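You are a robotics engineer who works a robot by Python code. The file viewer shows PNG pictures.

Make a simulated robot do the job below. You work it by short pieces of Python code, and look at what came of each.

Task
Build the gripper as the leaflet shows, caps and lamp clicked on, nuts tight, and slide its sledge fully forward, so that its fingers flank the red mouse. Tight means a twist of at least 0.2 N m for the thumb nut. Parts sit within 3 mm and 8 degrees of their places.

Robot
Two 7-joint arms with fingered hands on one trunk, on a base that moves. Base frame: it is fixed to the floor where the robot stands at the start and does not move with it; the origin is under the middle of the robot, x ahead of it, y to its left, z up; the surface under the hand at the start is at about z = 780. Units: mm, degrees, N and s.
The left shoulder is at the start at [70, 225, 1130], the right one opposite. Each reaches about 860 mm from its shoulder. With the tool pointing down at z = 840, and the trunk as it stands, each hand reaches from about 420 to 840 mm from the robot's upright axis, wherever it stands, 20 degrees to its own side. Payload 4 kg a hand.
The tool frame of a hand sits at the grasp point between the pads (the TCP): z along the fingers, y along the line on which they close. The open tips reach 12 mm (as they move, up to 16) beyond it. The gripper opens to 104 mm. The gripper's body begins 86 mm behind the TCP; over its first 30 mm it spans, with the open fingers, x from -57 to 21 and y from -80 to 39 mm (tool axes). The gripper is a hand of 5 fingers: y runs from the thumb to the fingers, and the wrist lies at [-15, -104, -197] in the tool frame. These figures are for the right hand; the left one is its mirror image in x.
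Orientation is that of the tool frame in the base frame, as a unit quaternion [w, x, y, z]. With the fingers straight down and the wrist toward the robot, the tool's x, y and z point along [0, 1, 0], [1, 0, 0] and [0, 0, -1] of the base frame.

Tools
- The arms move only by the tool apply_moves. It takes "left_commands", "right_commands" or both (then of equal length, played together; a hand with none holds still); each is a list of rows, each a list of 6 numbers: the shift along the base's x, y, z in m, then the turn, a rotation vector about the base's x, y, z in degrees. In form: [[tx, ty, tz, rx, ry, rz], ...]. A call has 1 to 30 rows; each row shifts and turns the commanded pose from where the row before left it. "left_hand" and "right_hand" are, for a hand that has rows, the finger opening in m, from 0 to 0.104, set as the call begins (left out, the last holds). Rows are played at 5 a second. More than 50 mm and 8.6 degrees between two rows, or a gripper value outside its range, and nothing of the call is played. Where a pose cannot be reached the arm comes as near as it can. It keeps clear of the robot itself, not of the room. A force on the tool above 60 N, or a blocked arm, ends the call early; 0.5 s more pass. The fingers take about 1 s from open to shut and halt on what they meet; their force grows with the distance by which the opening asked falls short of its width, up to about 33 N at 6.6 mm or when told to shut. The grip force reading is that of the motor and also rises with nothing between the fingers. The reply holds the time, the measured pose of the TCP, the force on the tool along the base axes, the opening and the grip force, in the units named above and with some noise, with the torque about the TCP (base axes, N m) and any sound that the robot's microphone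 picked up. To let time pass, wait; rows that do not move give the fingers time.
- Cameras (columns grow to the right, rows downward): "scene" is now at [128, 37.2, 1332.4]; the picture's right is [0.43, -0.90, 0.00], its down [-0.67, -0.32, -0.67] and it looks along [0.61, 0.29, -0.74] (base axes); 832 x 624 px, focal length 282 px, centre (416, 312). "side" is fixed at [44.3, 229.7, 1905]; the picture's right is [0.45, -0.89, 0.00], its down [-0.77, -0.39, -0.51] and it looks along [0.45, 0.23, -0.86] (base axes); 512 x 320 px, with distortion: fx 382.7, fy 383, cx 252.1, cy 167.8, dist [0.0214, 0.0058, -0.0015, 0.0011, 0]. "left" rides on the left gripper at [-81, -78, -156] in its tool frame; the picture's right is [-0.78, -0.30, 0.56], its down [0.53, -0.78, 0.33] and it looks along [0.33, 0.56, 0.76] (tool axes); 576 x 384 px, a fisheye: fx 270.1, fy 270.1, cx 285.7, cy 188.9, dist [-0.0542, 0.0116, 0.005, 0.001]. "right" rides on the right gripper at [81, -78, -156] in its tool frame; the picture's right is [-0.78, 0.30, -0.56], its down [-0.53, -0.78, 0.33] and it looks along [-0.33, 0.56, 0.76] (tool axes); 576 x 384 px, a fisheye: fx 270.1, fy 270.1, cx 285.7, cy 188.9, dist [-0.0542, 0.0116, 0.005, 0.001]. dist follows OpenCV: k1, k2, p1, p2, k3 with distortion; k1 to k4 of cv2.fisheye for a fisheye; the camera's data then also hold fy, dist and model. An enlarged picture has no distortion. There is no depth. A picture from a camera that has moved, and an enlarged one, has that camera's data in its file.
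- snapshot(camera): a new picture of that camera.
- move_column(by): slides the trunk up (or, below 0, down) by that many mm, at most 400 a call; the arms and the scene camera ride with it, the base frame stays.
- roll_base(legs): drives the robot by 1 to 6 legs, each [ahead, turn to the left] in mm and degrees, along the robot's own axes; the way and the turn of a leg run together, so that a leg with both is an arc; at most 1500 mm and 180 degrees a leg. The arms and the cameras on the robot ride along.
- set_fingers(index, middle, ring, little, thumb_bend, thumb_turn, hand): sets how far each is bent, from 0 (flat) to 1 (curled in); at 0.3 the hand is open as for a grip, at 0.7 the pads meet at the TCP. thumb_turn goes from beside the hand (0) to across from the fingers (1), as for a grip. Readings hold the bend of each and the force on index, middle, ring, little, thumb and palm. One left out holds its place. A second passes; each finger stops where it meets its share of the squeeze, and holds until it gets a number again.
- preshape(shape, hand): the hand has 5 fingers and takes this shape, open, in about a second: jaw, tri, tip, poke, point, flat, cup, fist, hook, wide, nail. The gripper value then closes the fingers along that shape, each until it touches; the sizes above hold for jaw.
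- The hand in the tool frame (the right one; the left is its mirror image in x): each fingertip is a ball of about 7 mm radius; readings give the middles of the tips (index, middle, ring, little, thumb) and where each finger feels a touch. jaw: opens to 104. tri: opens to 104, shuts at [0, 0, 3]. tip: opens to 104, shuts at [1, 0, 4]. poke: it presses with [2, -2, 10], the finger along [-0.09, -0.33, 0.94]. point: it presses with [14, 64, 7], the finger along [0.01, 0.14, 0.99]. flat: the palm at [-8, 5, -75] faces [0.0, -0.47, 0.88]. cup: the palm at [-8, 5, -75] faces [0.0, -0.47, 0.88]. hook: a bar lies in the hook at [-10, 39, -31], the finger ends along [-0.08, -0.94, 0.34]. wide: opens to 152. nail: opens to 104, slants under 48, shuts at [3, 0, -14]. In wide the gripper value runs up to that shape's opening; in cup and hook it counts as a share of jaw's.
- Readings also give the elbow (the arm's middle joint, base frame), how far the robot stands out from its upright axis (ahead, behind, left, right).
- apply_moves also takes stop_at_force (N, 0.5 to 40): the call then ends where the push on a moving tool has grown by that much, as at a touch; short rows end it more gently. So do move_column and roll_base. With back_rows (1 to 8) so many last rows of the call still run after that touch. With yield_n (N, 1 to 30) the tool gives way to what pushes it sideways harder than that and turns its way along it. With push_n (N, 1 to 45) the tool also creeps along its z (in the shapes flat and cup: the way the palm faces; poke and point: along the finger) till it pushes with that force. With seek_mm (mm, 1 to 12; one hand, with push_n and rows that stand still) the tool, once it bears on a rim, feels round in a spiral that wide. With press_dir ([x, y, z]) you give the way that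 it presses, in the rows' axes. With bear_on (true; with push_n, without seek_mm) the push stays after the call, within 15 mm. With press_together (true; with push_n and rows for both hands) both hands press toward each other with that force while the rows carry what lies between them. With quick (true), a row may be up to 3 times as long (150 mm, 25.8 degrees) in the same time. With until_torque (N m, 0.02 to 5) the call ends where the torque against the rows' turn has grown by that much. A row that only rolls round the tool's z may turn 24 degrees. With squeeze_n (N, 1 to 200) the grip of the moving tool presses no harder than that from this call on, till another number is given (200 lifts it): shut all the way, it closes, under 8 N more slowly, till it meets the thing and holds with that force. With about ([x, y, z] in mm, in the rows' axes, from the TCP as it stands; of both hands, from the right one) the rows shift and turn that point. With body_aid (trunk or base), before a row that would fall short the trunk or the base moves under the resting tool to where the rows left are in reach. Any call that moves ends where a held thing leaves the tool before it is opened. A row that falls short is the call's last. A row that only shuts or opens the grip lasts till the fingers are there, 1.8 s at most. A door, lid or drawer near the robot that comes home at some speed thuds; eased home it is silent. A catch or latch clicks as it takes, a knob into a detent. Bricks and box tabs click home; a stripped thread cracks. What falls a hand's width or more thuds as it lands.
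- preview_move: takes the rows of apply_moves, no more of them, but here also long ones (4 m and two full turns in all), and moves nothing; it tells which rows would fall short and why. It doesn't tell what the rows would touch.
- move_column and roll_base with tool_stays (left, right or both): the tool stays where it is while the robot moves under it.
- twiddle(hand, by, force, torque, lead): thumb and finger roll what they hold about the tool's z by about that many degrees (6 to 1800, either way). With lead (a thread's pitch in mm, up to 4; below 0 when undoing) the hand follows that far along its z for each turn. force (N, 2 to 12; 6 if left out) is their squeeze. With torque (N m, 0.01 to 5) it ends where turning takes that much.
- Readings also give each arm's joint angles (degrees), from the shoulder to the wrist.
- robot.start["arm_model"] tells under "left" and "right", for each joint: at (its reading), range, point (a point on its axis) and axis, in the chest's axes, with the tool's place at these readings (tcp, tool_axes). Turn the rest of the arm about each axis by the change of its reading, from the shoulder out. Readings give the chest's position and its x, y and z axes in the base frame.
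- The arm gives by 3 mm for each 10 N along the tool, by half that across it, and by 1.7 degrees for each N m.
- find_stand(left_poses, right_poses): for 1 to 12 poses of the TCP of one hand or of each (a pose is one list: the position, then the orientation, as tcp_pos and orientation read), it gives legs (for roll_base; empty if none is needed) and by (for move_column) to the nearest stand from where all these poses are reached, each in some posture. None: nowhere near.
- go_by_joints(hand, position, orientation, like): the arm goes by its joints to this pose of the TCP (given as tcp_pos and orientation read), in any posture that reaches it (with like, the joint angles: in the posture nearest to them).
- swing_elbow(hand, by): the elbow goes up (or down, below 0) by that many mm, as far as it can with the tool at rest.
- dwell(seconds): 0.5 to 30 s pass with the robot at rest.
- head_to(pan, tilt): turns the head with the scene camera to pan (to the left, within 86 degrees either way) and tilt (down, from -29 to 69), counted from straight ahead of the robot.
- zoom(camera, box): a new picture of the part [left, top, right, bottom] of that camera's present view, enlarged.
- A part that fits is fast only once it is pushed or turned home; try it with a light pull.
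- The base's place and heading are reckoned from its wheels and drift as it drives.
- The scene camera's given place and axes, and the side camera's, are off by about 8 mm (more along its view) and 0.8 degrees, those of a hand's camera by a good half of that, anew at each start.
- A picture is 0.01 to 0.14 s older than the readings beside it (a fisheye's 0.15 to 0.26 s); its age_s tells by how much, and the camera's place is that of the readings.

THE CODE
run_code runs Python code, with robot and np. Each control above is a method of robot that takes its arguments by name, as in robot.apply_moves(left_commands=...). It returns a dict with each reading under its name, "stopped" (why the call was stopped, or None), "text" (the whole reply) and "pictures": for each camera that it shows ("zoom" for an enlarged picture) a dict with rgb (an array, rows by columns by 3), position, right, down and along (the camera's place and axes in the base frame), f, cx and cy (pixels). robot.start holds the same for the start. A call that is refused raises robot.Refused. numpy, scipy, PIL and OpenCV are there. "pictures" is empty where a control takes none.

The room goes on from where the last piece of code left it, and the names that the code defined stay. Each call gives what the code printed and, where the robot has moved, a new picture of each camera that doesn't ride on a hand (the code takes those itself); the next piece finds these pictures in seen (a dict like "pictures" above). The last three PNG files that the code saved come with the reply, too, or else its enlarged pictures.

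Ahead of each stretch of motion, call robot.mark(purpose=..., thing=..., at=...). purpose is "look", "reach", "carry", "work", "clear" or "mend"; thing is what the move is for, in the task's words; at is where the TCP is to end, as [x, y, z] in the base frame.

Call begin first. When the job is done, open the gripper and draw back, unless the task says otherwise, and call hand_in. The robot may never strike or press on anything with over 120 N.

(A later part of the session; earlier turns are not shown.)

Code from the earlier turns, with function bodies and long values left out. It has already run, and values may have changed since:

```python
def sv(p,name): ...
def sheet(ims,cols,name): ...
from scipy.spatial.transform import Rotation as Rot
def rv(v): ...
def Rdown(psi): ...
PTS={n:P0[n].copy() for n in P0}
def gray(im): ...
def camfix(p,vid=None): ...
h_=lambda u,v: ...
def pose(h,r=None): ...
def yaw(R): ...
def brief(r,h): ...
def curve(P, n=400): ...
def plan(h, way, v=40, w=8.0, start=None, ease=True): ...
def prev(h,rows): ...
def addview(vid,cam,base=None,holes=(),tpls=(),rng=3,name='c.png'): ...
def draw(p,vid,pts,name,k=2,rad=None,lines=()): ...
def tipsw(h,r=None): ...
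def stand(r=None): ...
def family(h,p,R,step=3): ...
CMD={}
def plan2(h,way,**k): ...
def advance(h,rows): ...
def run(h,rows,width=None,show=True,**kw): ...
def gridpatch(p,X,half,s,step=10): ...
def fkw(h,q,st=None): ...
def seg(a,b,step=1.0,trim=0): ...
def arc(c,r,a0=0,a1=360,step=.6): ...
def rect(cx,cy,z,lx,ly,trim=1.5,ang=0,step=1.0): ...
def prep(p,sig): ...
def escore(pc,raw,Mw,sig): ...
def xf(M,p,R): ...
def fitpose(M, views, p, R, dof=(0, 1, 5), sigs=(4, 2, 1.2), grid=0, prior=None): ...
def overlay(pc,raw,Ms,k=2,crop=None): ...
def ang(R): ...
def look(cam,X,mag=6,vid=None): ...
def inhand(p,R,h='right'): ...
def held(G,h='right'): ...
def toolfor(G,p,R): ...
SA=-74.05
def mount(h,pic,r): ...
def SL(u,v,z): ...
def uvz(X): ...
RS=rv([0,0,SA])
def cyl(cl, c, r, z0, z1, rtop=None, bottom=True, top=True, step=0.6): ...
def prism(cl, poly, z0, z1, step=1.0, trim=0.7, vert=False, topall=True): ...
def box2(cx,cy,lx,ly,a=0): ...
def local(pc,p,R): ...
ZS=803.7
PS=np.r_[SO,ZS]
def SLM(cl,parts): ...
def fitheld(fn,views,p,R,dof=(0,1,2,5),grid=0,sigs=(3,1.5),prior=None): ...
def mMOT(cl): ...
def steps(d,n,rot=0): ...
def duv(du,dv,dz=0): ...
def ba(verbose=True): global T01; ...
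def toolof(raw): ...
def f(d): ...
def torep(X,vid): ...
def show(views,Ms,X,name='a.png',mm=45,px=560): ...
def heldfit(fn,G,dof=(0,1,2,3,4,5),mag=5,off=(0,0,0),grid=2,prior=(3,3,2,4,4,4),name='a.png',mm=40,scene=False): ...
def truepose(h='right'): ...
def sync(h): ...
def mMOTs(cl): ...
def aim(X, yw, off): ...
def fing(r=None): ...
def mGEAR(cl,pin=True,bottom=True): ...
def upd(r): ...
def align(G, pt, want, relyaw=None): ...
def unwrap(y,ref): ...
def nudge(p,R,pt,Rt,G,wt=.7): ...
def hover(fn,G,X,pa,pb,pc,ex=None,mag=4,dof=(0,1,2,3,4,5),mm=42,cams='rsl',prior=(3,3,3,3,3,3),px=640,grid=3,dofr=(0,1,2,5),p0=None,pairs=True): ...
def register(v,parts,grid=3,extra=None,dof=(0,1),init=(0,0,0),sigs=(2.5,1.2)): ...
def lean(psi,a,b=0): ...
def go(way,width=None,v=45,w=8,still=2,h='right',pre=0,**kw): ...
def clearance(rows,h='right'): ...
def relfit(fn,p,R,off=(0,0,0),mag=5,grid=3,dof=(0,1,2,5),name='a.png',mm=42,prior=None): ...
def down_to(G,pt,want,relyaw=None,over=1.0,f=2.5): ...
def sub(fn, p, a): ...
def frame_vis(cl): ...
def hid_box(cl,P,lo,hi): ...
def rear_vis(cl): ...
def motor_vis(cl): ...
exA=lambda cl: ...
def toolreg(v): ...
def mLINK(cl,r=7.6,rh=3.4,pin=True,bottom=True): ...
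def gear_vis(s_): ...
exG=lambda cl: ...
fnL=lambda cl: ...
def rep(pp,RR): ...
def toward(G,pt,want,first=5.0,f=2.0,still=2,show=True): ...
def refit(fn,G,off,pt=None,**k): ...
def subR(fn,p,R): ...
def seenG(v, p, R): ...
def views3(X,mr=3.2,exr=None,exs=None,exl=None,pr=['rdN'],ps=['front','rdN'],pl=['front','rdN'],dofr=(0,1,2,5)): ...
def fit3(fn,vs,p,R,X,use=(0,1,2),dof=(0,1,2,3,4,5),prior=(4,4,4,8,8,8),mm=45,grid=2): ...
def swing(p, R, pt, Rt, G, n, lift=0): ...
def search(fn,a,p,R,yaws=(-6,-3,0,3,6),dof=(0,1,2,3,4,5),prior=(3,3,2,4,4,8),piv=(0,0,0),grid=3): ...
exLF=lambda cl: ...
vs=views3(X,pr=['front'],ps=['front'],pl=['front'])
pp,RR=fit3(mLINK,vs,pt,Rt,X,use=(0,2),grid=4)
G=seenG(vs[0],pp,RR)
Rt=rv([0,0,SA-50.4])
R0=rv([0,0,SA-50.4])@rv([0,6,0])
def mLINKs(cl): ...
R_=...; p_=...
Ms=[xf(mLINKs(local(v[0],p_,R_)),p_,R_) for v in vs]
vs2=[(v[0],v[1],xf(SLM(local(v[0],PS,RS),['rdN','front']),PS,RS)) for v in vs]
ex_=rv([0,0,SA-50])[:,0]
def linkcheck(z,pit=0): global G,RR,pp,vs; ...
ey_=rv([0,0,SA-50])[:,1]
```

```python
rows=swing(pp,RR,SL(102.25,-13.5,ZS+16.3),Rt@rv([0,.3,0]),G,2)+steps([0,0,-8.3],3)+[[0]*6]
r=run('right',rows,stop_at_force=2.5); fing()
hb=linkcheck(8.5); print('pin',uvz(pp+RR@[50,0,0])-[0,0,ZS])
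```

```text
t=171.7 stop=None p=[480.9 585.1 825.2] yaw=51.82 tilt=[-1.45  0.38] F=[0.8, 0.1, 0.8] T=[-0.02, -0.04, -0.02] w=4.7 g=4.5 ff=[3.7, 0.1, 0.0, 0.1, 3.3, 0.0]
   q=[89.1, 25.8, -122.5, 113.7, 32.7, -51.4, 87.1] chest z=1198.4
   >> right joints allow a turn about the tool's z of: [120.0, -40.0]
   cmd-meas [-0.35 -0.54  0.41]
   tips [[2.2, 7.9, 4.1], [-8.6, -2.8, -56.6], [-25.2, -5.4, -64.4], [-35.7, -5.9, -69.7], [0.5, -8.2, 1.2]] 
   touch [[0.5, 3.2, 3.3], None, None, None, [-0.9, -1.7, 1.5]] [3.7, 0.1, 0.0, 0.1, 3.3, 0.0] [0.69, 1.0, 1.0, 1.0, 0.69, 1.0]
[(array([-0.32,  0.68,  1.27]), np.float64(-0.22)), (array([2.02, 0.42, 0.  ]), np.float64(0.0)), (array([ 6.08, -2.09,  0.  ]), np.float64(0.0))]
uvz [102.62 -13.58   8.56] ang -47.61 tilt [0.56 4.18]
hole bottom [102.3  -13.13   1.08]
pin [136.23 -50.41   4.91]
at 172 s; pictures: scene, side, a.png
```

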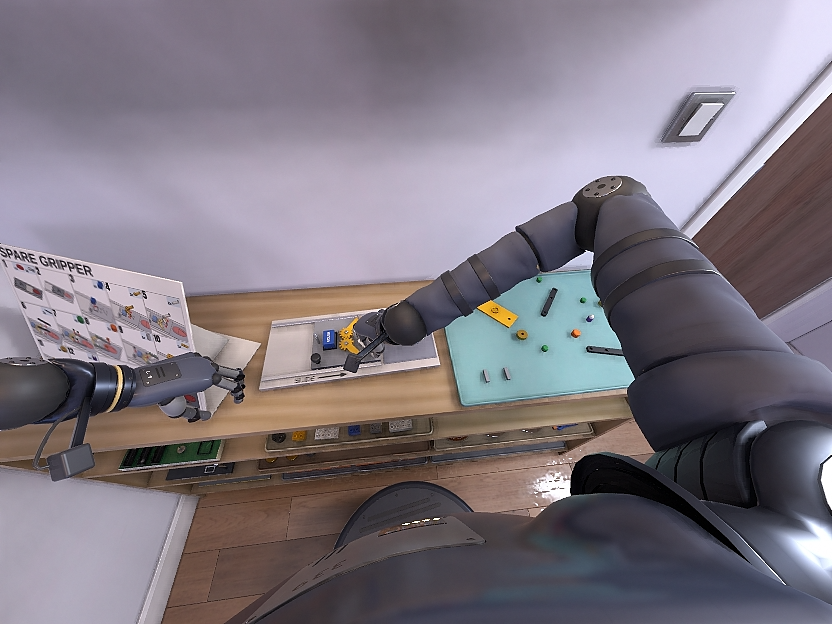

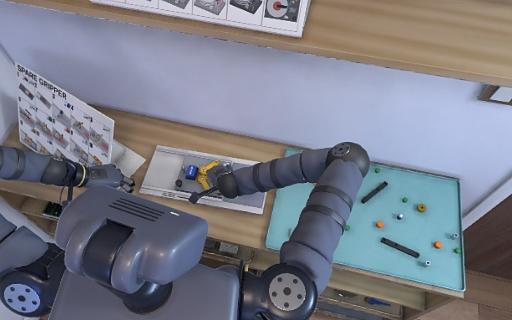

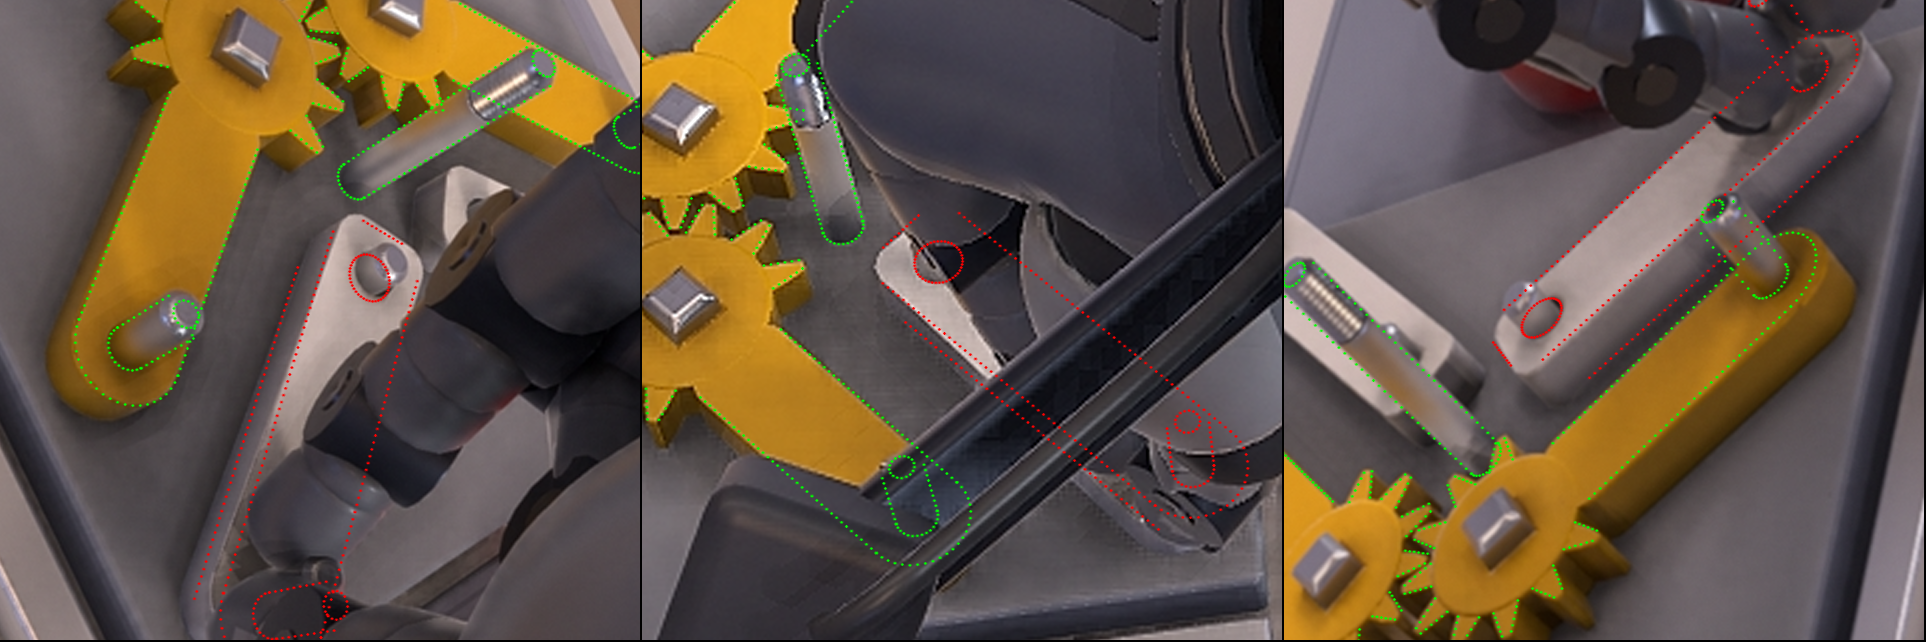

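```python
for v in(vs[0],vs[2]):
    c=[]
    for a in np.arange(-54,-46,.25):
        for z in(7.7,8.2):
            p1=SL(102.1,-13.2,ZS+z); R1=rv([0,0,SA+a]); c.append((round(float(escore(v[0],v[1],xf(mLINK(local(v[0],p1,R1)),p1,R1),1.3)),3),a,z))
    print(sorted(c)[::-1][:4])
p1=SL(102.1,-13.2,ZS+8); R1=rv([0,0,SA-50.5])
pp,RR,Ms=fitheld(mLINK,[vs[0],vs[2]],p1,R1,dof=(0,1,2,3,4,5),sigs=(1.8,1.2),prior=(1,1,1,1,1,2)); rep(pp,RR); print('pin',uvz(pp+RR@[50,0,0])-[0,0,ZS])
show([vs[0],vs[2]],Ms,SL(115,-30,ZS+8),mm=42,px=800)
```

```text
[(0.974, np.float64(-49.75), 8.2), (0.972, np.float64(-50.0), 8.2), (0.967, np.float64(-50.25), 8.2), (0.966, np.float64(-49.5), 8.2)]
[(1.089, np.float64(-52.25), 8.2), (1.084, np.float64(-52.0), 8.2), (1.084, np.float64(-52.5), 8.2), (1.074, np.float64(-52.75), 8.2)]
uvz [102.52 -12.64   7.98] ang -51.21 tilt [0.55 1.15]
pin [133.83 -51.6    6.97]
at 172 s; pictures: a.png
```

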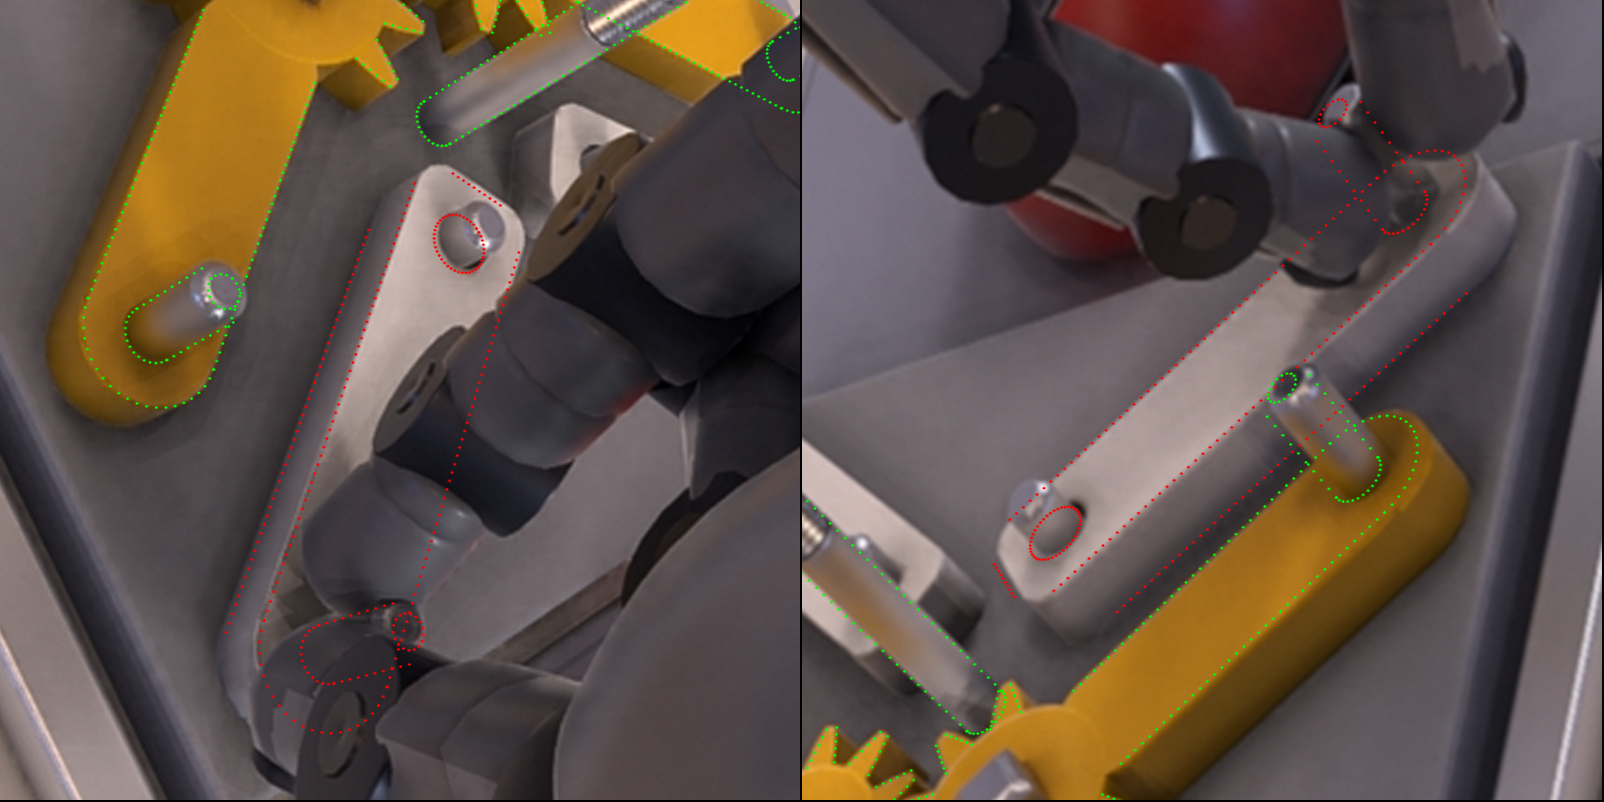

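```python
def mFIN(cl,r=7.6,rh=3.3,pin=True,bottom=True,holes=True,hp=7):
    o=[seg([-3,r,0],[100,r,0],1.5),seg([-3,-r,0],[100,-r,0],1.5),arc([100,0,0],r,-90,90,1),seg([-r,-3.5,0],[-r,3.5,0],.7)]
    if holes: o+=[arc([0,0,0],rh,0,360,.5),arc([36.12,0,0],rh,0,360,.5)]
    if pin: o.append(cyl(cl,(100,0),2.9,0,hp,1.7))
    if bottom and abs(cl[1])>20: o.append(seg([0,r*np.sign(cl[1]),-7.7],[100,r*np.sign(cl[1]),-7.7],1.5))
    return np.vstack(o)
F={}; ims=[]
for k,d in(('f1a',-90),('f2a',155)):
    p=PTS[k]; R=rv([0,0,d]); v=look('scene',p+R@[50,0,0],8)
    pp_,RR_,M=fitheld(mFIN,[v],p,R,dof=(0,1,5),grid=4); F[k]=(pp_,RR_); print(pp_,ang(RR_))
    g=(255*(v[1]['rgb']/255.)**.6).astype(np.uint8); ims+=[g,overlay(v[0],dict(rgb=g),M,k=1)]
sheet(ims,2,'a.png')
```

```text
[578.72  61.96 793.34] -89.82679268414441
[768.44 117.24 793.34] 154.79204522804068
at 172 s; pictures: a.png
```

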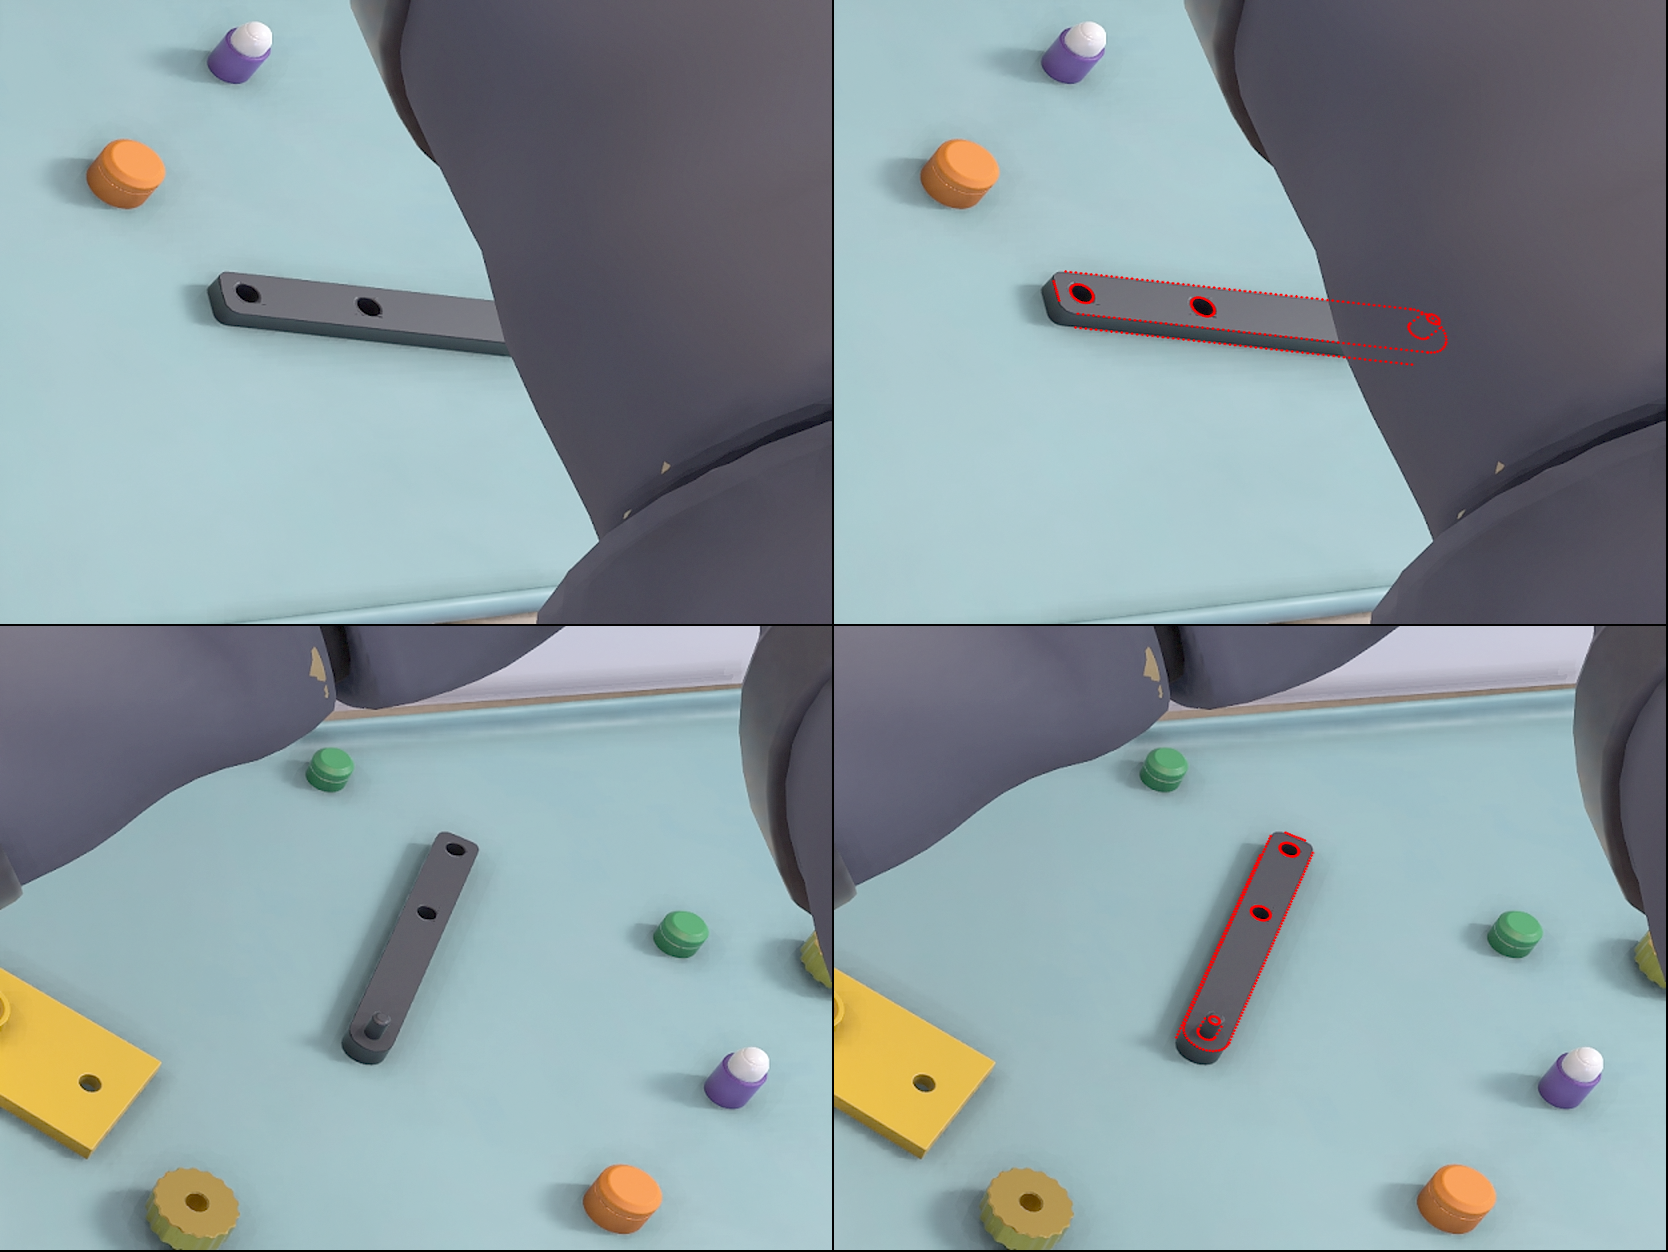

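```python
robot.mark(purpose='clear',thing='second white link',at=[float(x) for x in CMD['right'][0]+[0,0,25]])
r=run('right',steps([0,0,.3],1)+[[0]*6],width=15); fing()
p,R=F['f1a']; yw=ang(R)+90; tgt=p+R@[51,0,0]-3*Rdown(yw)[:,0]; tgt[2]=826
sync('right'); p0=CMD['right'][0]; y0=yaw(CMD['right'][1]); l0=np.degrees(Rot.from_matrix(CMD['right'][1]@Rdown(y0).T).as_rotvec())
if r['right_gripper_width']>10:
    robot.mark(purpose='reach',thing='first black finger',at=[float(x) for x in tgt-[0,0,42]])
    way=[(p0+[0,-1,24],y0,l0),(p0+[6,-80,36],y0-6,l0*.5),(tgt+[-8,60,22],yw+4),(tgt,yw)]
    r=go(way,v=44,w=7,still=0)
    if r:
        r=upd(robot.preshape(shape='nail',hand='right')); brief(r,'right'); fing()
        p,R,G=relfit(mFIN,p,R,off=(35,0,0),mag=3,mm=70); print('grip point in tool',G[0]+G[1]@[51,0,0])
        X=SL(110,0,ZS+10); v=register(look('scene',X,6),['front'],extra=exG,init=(1.9,.5,0),grid=1.5); sv(v[1],'b.png')
```

```text
t=173.2 stop=None p=[480.9 585.2 825. ] yaw=51.82 tilt=[-1.45  0.38] F=[0.8, 0.1, 0.3] T=[-0.03, 0.0, 0.01] w=17.1 g=0.0 ff=[0.0, 0.0, 0.0, 0.0, 0.0, 0.1]
   q=[89.1, 25.8, -122.5, 113.6, 32.7, -51.4, 87.1] chest z=1198.4
   >> right joints allow a turn about the tool's z of: [120.0, -40.0]
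   cmd-meas [-0.35 -0.64  0.91]
   tips [[0.6, 14.8, 3.8], [-8.4, -4.1, -50.1], [-24.2, -7.1, -55.8], [-37.4, -6.7, -63.8], [0.4, -14.9, 2.4]] 
   touch None [0.0, 0.0, 0.0, 0.0, 0.0, 0.1] [0.64, 0.95, 0.96, 0.98, 0.64, 1.0]
rows 15 wall 188
t=176.8 stop=None p=[581.6   5.7 825.6] yaw=0.40 tilt=[0.08 0.08] F=[-0.7, -0.1, 0.0] T=[0.01, 0.03, -0.03] w=17.1 g=0.0 ff=[0.1, 0.0, 0.1, 0.0, 0.0, 0.0]
   q=[79.9, 108.8, -116.1, 105.1, 51.5, -22.6, 45.8] chest z=1196.1
   >> right joints allow a turn about the tool's z of: [150.0, 0.0]
   cmd-meas [-2.72  2.26  0.4 ]
t=177.7 stop=None p=[581.9   5.5 825.2] yaw=0.40 tilt=[0.08 0.08] F=[0.0, -0.2, -0.1] T=[-0.01, 0.04, -0.04] w=98.6 g=0.1 ff=[0.1, 0.1, 0.0, 0.0, 0.0, 0.0]
   q=[80.0, 108.8, -116.2, 105.1, 51.3, -22.6, 45.9] chest z=1196.1
   tips [[0.2, 57.9, 2.2], [-9.4, -2.9, -47.4], [-24.2, -7.1, -55.8], [-35.8, -7.8, -62.4], [0.4, -58.8, 1.2]] 
   touch None [0.1, 0.1, 0.0, 0.0, 0.0, 0.0] [0.31, 0.93, 0.95, 0.96, 0.34, 0.97]
in tool [57.7  -1.83 32.96] yaw rel -90.25 tilt [0. 0.] world [577.05  63.36 791.18]
grip point in tool [ 6.7  -2.05 32.88]
at 178 s; pictures: scene, side, a.png, b.png
```

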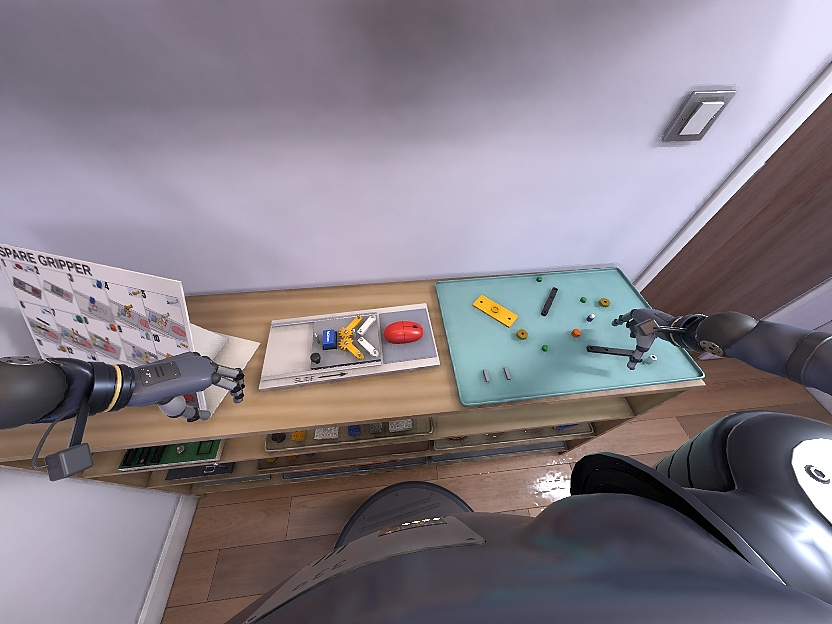

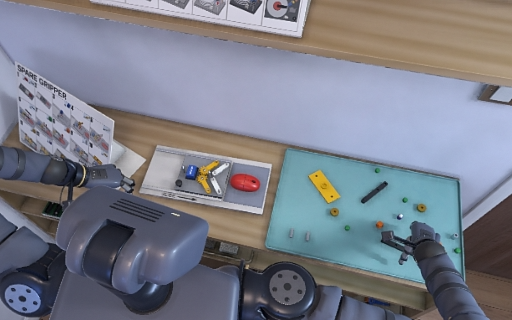

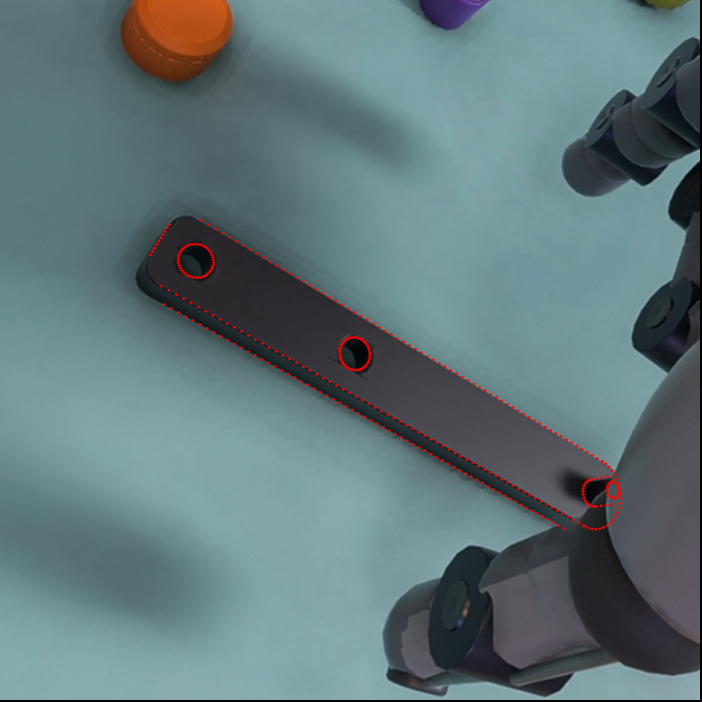

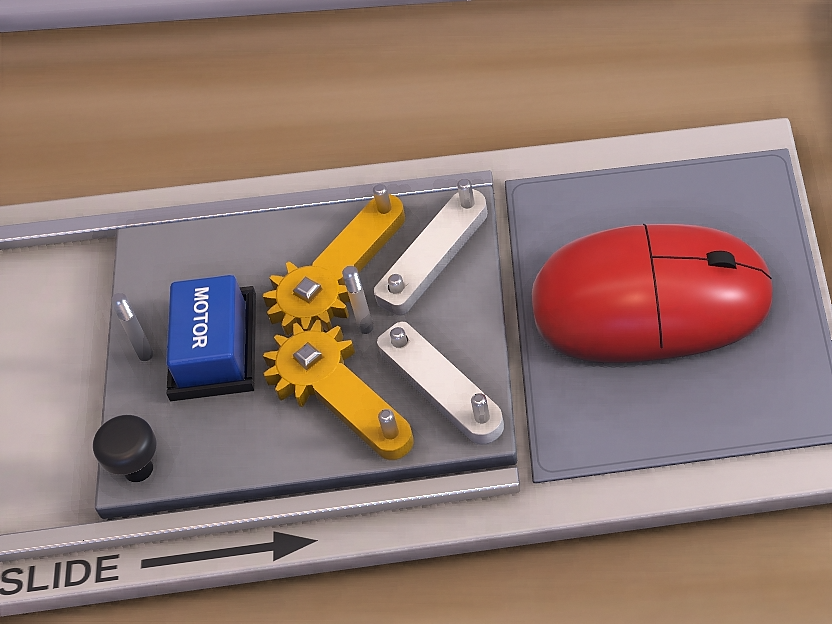

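```python
X=SL(112,0,ZS+10)
exL=lambda cl: np.vstack([sub(lambda c: mLINK(c,bottom=False,pin=False),(102,13*s_,7.7),50*s_)(cl) for s_ in(1,-1)])
exG0=lambda cl: np.vstack([sub(lambda c: mGEAR(c,bottom=False,pin=False)[len(rect(0,0,0,8.5,8.5,.6,0,.6)):],(66,16*s_,7.8),50.2*s_)(cl) for s_ in(1,-1)])
v2=[register(look('scene',X,6),['front'],extra=exG0,init=(1.9,.5,0),grid=1.5),register(look('left',X,6),['front'],extra=exG0,init=(6.1,-2,0),grid=2)]
print([v[3] for v in v2])
PIN={}; Ms=[[],[]]
for k,(u_,v_) in dict(gF=(98.1,54.3),lF=(134.1,51.3),gN=(98.1,-54.3),lN=(134.1,-51.3)).items():
    res=[]
    for h in(13.5,14,14.5,15,15.5):
        fn=lambda cl: cyl(cl,(0,0),2.95,0,h,1.75)
        p_,R_,M=fitheld(fn,v2,SL(u_,v_,ZS+7.8),np.eye(3),dof=(0,1),grid=1.5,sigs=(1.5,1.0)); res.append((sum(escore(v[0],v[1],m,1.0) for v,m in zip(v2,M)),h,p_,M))
    s_,h,p_,M=max(res,key=lambda t:t[0]); PIN[k]=uvz(p_)[:2]; print(k,uvz(p_),h,[round(float(x[0]),2) for x in res]); Ms[0].append(M[0]); Ms[1].append(M[1])
    for i in(0,1):
        q,_,_=fitheld(lambda cl: cyl(cl,(0,0),2.95,0,14.5,1.75),[v2[i]],p_,np.eye(3),dof=(0,1),sigs=(1.5,1.0)); print('   ',uvz(q)[:2])
for s_ in 'FN': d=PIN['l'+s_]-PIN['g'+s_]; print(s_,np.linalg.norm(d),np.degrees(np.arctan2(d[1],d[0])))
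show(v2,[np.vstack(m) for m in Ms],X,mm=72,px=950)
```

```text
[array([1.85, 0.44, 0.  ]), array([ 6.3 , -2.09,  0.  ])]
gF [ 98.3   54.61 811.5 ] 15 [2.39, 2.32, 2.34, 2.41, 2.36]
    [98.22 54.66]
    [98.96 55.46]
lF [133.65  51.97 811.5 ] 13.5 [2.63, 2.55, 2.53, 2.62, 2.58]
    [133.58  52.34]
    [134.63  53.17]
gN [ 97.87 -55.43 811.5 ] 14.5 [2.46, 2.55, 2.68, 2.65, 2.53]
    [ 97.68 -54.47]
    [ 98.07 -55.41]
lN [133.28 -53.34 811.5 ] 15.5 [2.59, 2.64, 2.76, 2.71, 2.76]
    [133.1  -52.58]
    [133.97 -53.43]
F 35.446582429289585 -4.272483671012152
N 35.4719266630981 3.3649073380128742
at 178 s; pictures: a.png
```

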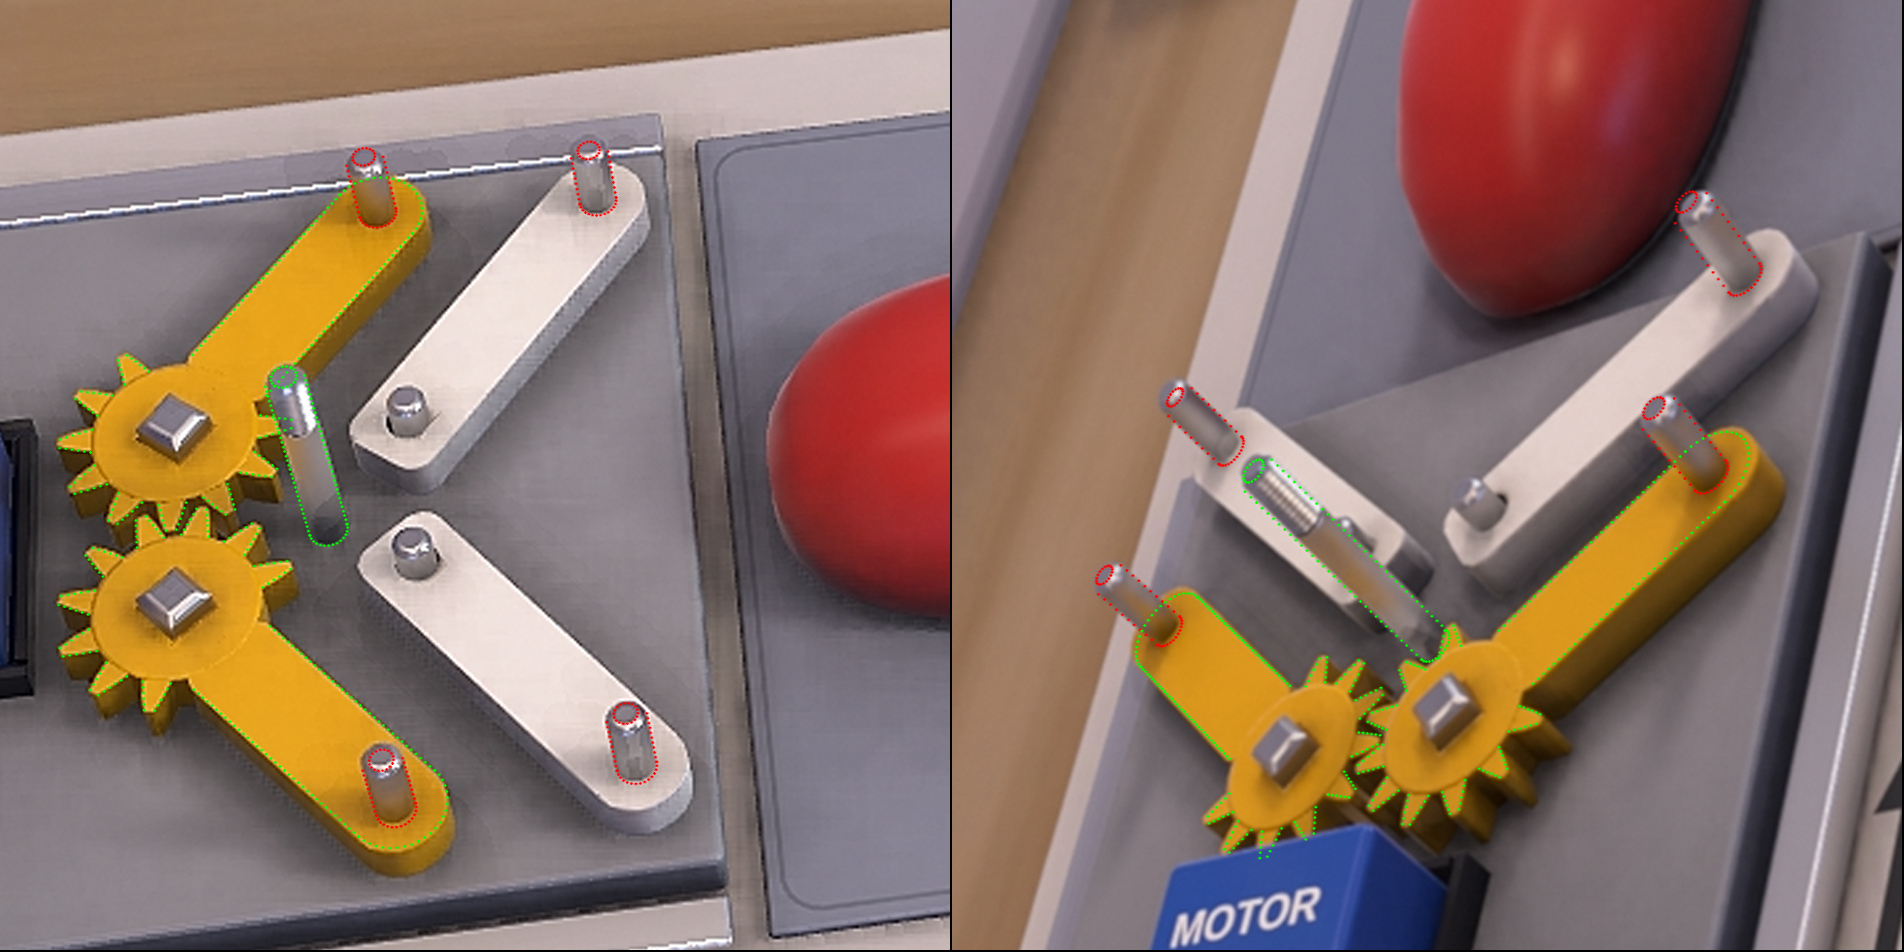

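```python
PIN=dict(gF=np.array([98.2,54.6]),lF=np.array([133.6,52.2]),gN=np.array([97.7,-54.5]),lN=np.array([133.1,-52.6]))
def barsM(cl,pins=True,which=('gF','gN','lF','lN')):
    o=[]
    for k in which:
        s_=1 if k[1]=='F' else -1; c=np.array([66,16*s_]) if k[0]=='g' else np.array([102,13*s_]); d=PIN[k]-c; a=np.degrees(np.arctan2(d[1],d[0]))
        c2=PIN[k]-50*d/np.linalg.norm(d) if k[0]=='l' else c
        if k[0]=='g': o.append(sub(lambda q: mGEAR(q,bottom=False,pin=False)[len(rect(0,0,0,8.5,8.5,.6,0,.6)):],(*c2,7.9),a)(cl))
        else: o.append(sub(lambda q: mLINK(q,bottom=False,pin=False)[len(arc([0,0,0],3.4,0,360,.5)):],(*c2,7.9),a)(cl))
        if pins: o.append(cyl(cl,PIN[k],2.95,7.9,22.4,1.75))
    return np.vstack(o)
for m in(5,6):
    for cam,ini in(('left',(6.1,-2,0)),('scene',(1.9,.5,0))):
        v=register(look(cam,SL(100,0,ZS+10),m),['front'],extra=lambda cl: np.vstack([barsM(cl),motor_vis(cl)]),dof=(0,1,2,5),init=ini,grid=1.5); print(cam,v[3],v[4])
        if cam=='left': vl=v
show([vl],[vl[2]],SL(100,0,ZS+10),mm=78,px=950)
```

```text
left [1.31 0.16 3.69] -0.03174832506321934
scene [1.07 0.03 1.52] -0.029308107415459972
left [1.13 0.26 3.8 ] -0.04280849160618061
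scene [ 0.97 -0.05  1.6 ] -0.030054368353333416
at 178 s; pictures: a.png
```

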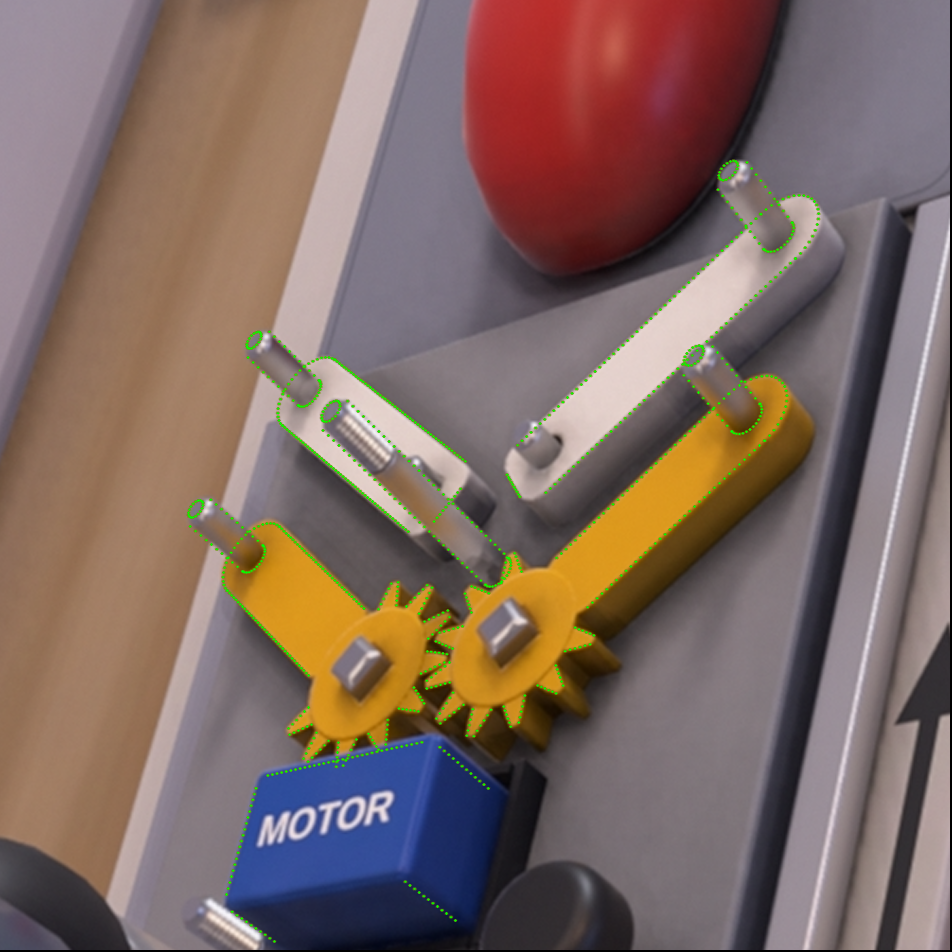

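```python
def views3(X,mr=3.2,ex=None,exr=None,pr=['front'],ps=['front'],pl=['front'],dofr=(0,1,2,5),cams='rsl',ml=7):
    ex=ex or barsM; vs=[]
    if 'r' in cams: vs.append(register(look('right',X,mr),pr,extra=exr or ex,dof=dofr,init=(0,1,1.5),grid=3.5))
    if 's' in cams: vs.append(register(look('scene',X,6),ps,extra=ex,init=(1.05,0,1.55),grid=1.5))
    if 'l' in cams: vs.append(register(look('left',X,ml),pl,extra=ex,init=(1.2,.2,3.75),grid=2))
    print([(v[3],round(float(v[4]),2)) for v in vs]); return vs
d,dy=align(G,(51.3,0,0),(2.5,0,0),-90); print(d,dy)
rows=steps([d[0],d[1],-12],3,dy)+steps([0,0,-24],3)+[[0]*6]
r=run('right',rows,width=26,stop_at_force=3); fing()
p,R,G=relfit(mFIN,p,R,off=(25,0,0),mag=3,mm=60); print('grip point in tool',G[0]+G[1]@[51.3,0,0])
```

```text
[ -2.07   3.89 -32.88] -0.24593001169637319
t=179.7 stop=None p=[578.4  10.8 791.4] yaw=-0.16 tilt=[0.16 0.16] F=[0.3, -0.1, 0.3] T=[-0.02, 0.0, 0.0] w=25.2 g=0.1 ff=[0.0, 0.1, 0.0, 0.1, 0.1, 0.1]
   q=[86.0, 105.9, -127.0, 102.7, 39.0, -20.2, 58.3] chest z=1196.1
   >> right joints allow a turn about the tool's z of: [150.0, -10.0]
   cmd-meas [-1.59  1.05 -1.4 ]
   tips [[2.3, 19.6, -14.4], [-8.3, -3.9, -47.0], [-24.4, -7.0, -55.8], [-35.8, -7.8, -62.4], [1.5, -19.7, -14.6]] 
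   touch None [0.0, 0.1, 0.0, 0.1, 0.1, 0.1] [0.71, 0.93, 0.95, 0.96, 0.5, 1.0]
in tool [52.72  1.01 -0.79] yaw rel -89.66 tilt [0. 0.] world [578.27  63.16 790.51]
grip point in tool [ 1.43  1.31 -0.83]
at 180 s; pictures: scene, side, a.png
```

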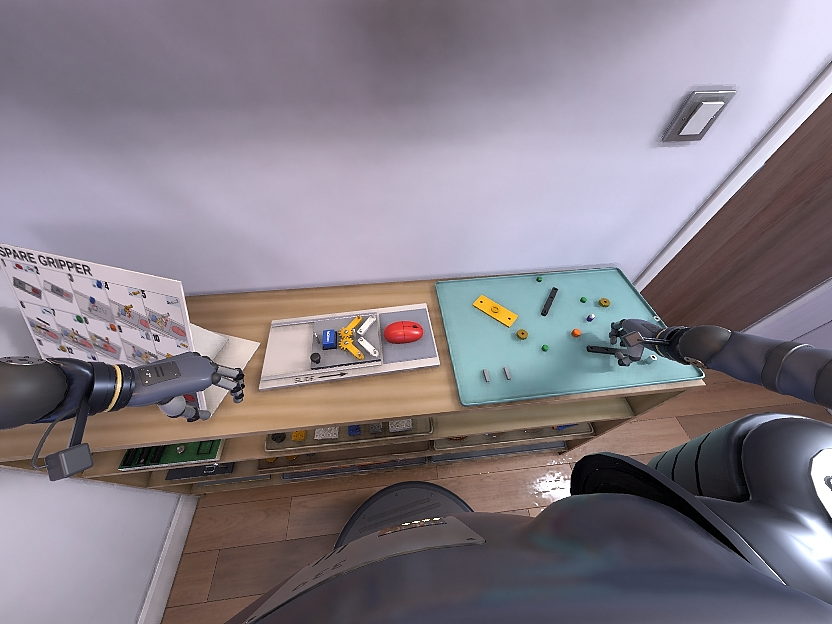

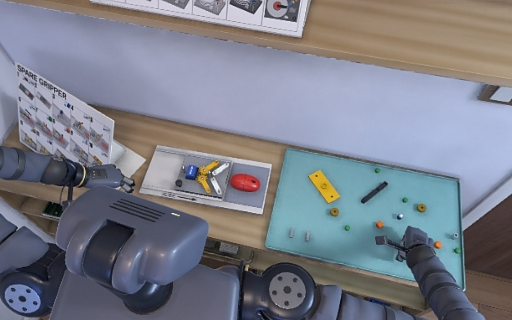

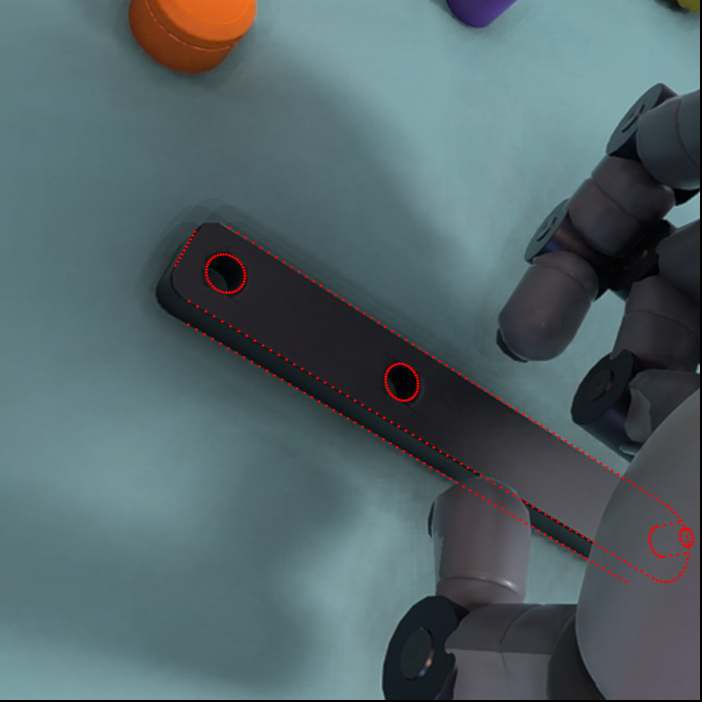

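```python
r=toward(G,(51.3,0,0),(2.3,0,-11),first=4,still=0)
r=run('right',[[0]*6]*3,push_n=3); fing()
r=run('right',[[0]*6]*3,width=0,squeeze_n=8,push_n=3); fing()
p,R,G=relfit(mFIN,p,R,off=(25,0,0),mag=3,mm=60); print('grip point in tool',G[0]+G[1]@[51.3,0,0])
```

```text
tool shift [-0.87  1.31 10.17]
t=180.6 stop=None p=[579.3   9.8 781. ] yaw=-0.16 tilt=[0.24 0.08] F=[-0.2, -0.7, -0.8] T=[0.01, 0.0, 0.0] w=25.5 g=0.1 ff=[0.0, 0.0, 0.0, 0.0, 0.0, 0.1]
   q=[87.9, 104.6, -130.2, 101.2, 36.1, -19.1, 61.4] chest z=1196.1
   >> right joints allow a turn about the tool's z of: [160.0, -10.0]
   cmd-meas [-1.18  1.17 -1.17]
t=181.6 stop=None p=[579.8  10.  778. ] yaw=-0.16 tilt=[0.24 0.08] F=[0.4, 0.7, 1.1] T=[0.06, -0.05, 0.02] w=25.9 g=0.1 ff=[1.4, 0.1, 0.0, 0.1, 0.1, 0.1]
   q=[88.9, 104.2, -131.6, 100.8, 34.8, -18.9, 62.8] chest z=1196.1
   >> right joints allow a turn about the tool's z of: [160.0, -10.0]
   cmd-meas [ 0.19  1.07 -0.9 ]
   tips [[2.0, 19.6, -14.1], [-8.3, -3.9, -47.0], [-24.4, -7.0, -55.8], [-35.8, -7.8, -62.4], [2.5, -19.8, -15.8]] 
   touch [[6.0, 16.2, -6.8], None, None, None, None] [1.4, 0.1, 0.0, 0.1, 0.1, 0.1] [0.71, 0.93, 0.95, 0.96, 0.5, 1.0]
t=183.5 stop=None p=[579.3  10.  777.9] yaw=0.00 tilt=[0.08 0.08] F=[0.0, -0.4, 3.0] T=[0.0, -0.04, 0.01] w=11.4 g=8.1 ff=[10.6, 0.0, 0.0, 0.0, 7.6, 0.0]
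   q=[89.0, 104.3, -131.8, 100.8, 34.5, -18.9, 63.0] chest z=1196.1
   >> right joints allow a turn about the tool's z of: [160.0, -10.0]
   cmd-meas [ 0.08  1.11 -1.2 ]
   tips [[2.8, 11.4, -13.9], [-8.2, -2.5, -56.3], [-25.3, -6.7, -63.6], [-36.0, -6.8, -69.3], [3.0, -13.6, -15.2]] 
   touch [[2.3, 9.0, -10.4], None, None, None, [2.2, -8.6, -11.7]] [10.6, 0.0, 0.0, 0.0, 7.6, 0.0] [0.74, 0.99, 1.0, 1.0, 0.5, 1.0]
in tool [ 53.63   0.6  -15.14] yaw rel -91.32 tilt [0. 0.] world [580.05  64.73 791.86]
grip point in tool [  2.34  -0.58 -15.16]
at 184 s; pictures: scene, side, a.png
```

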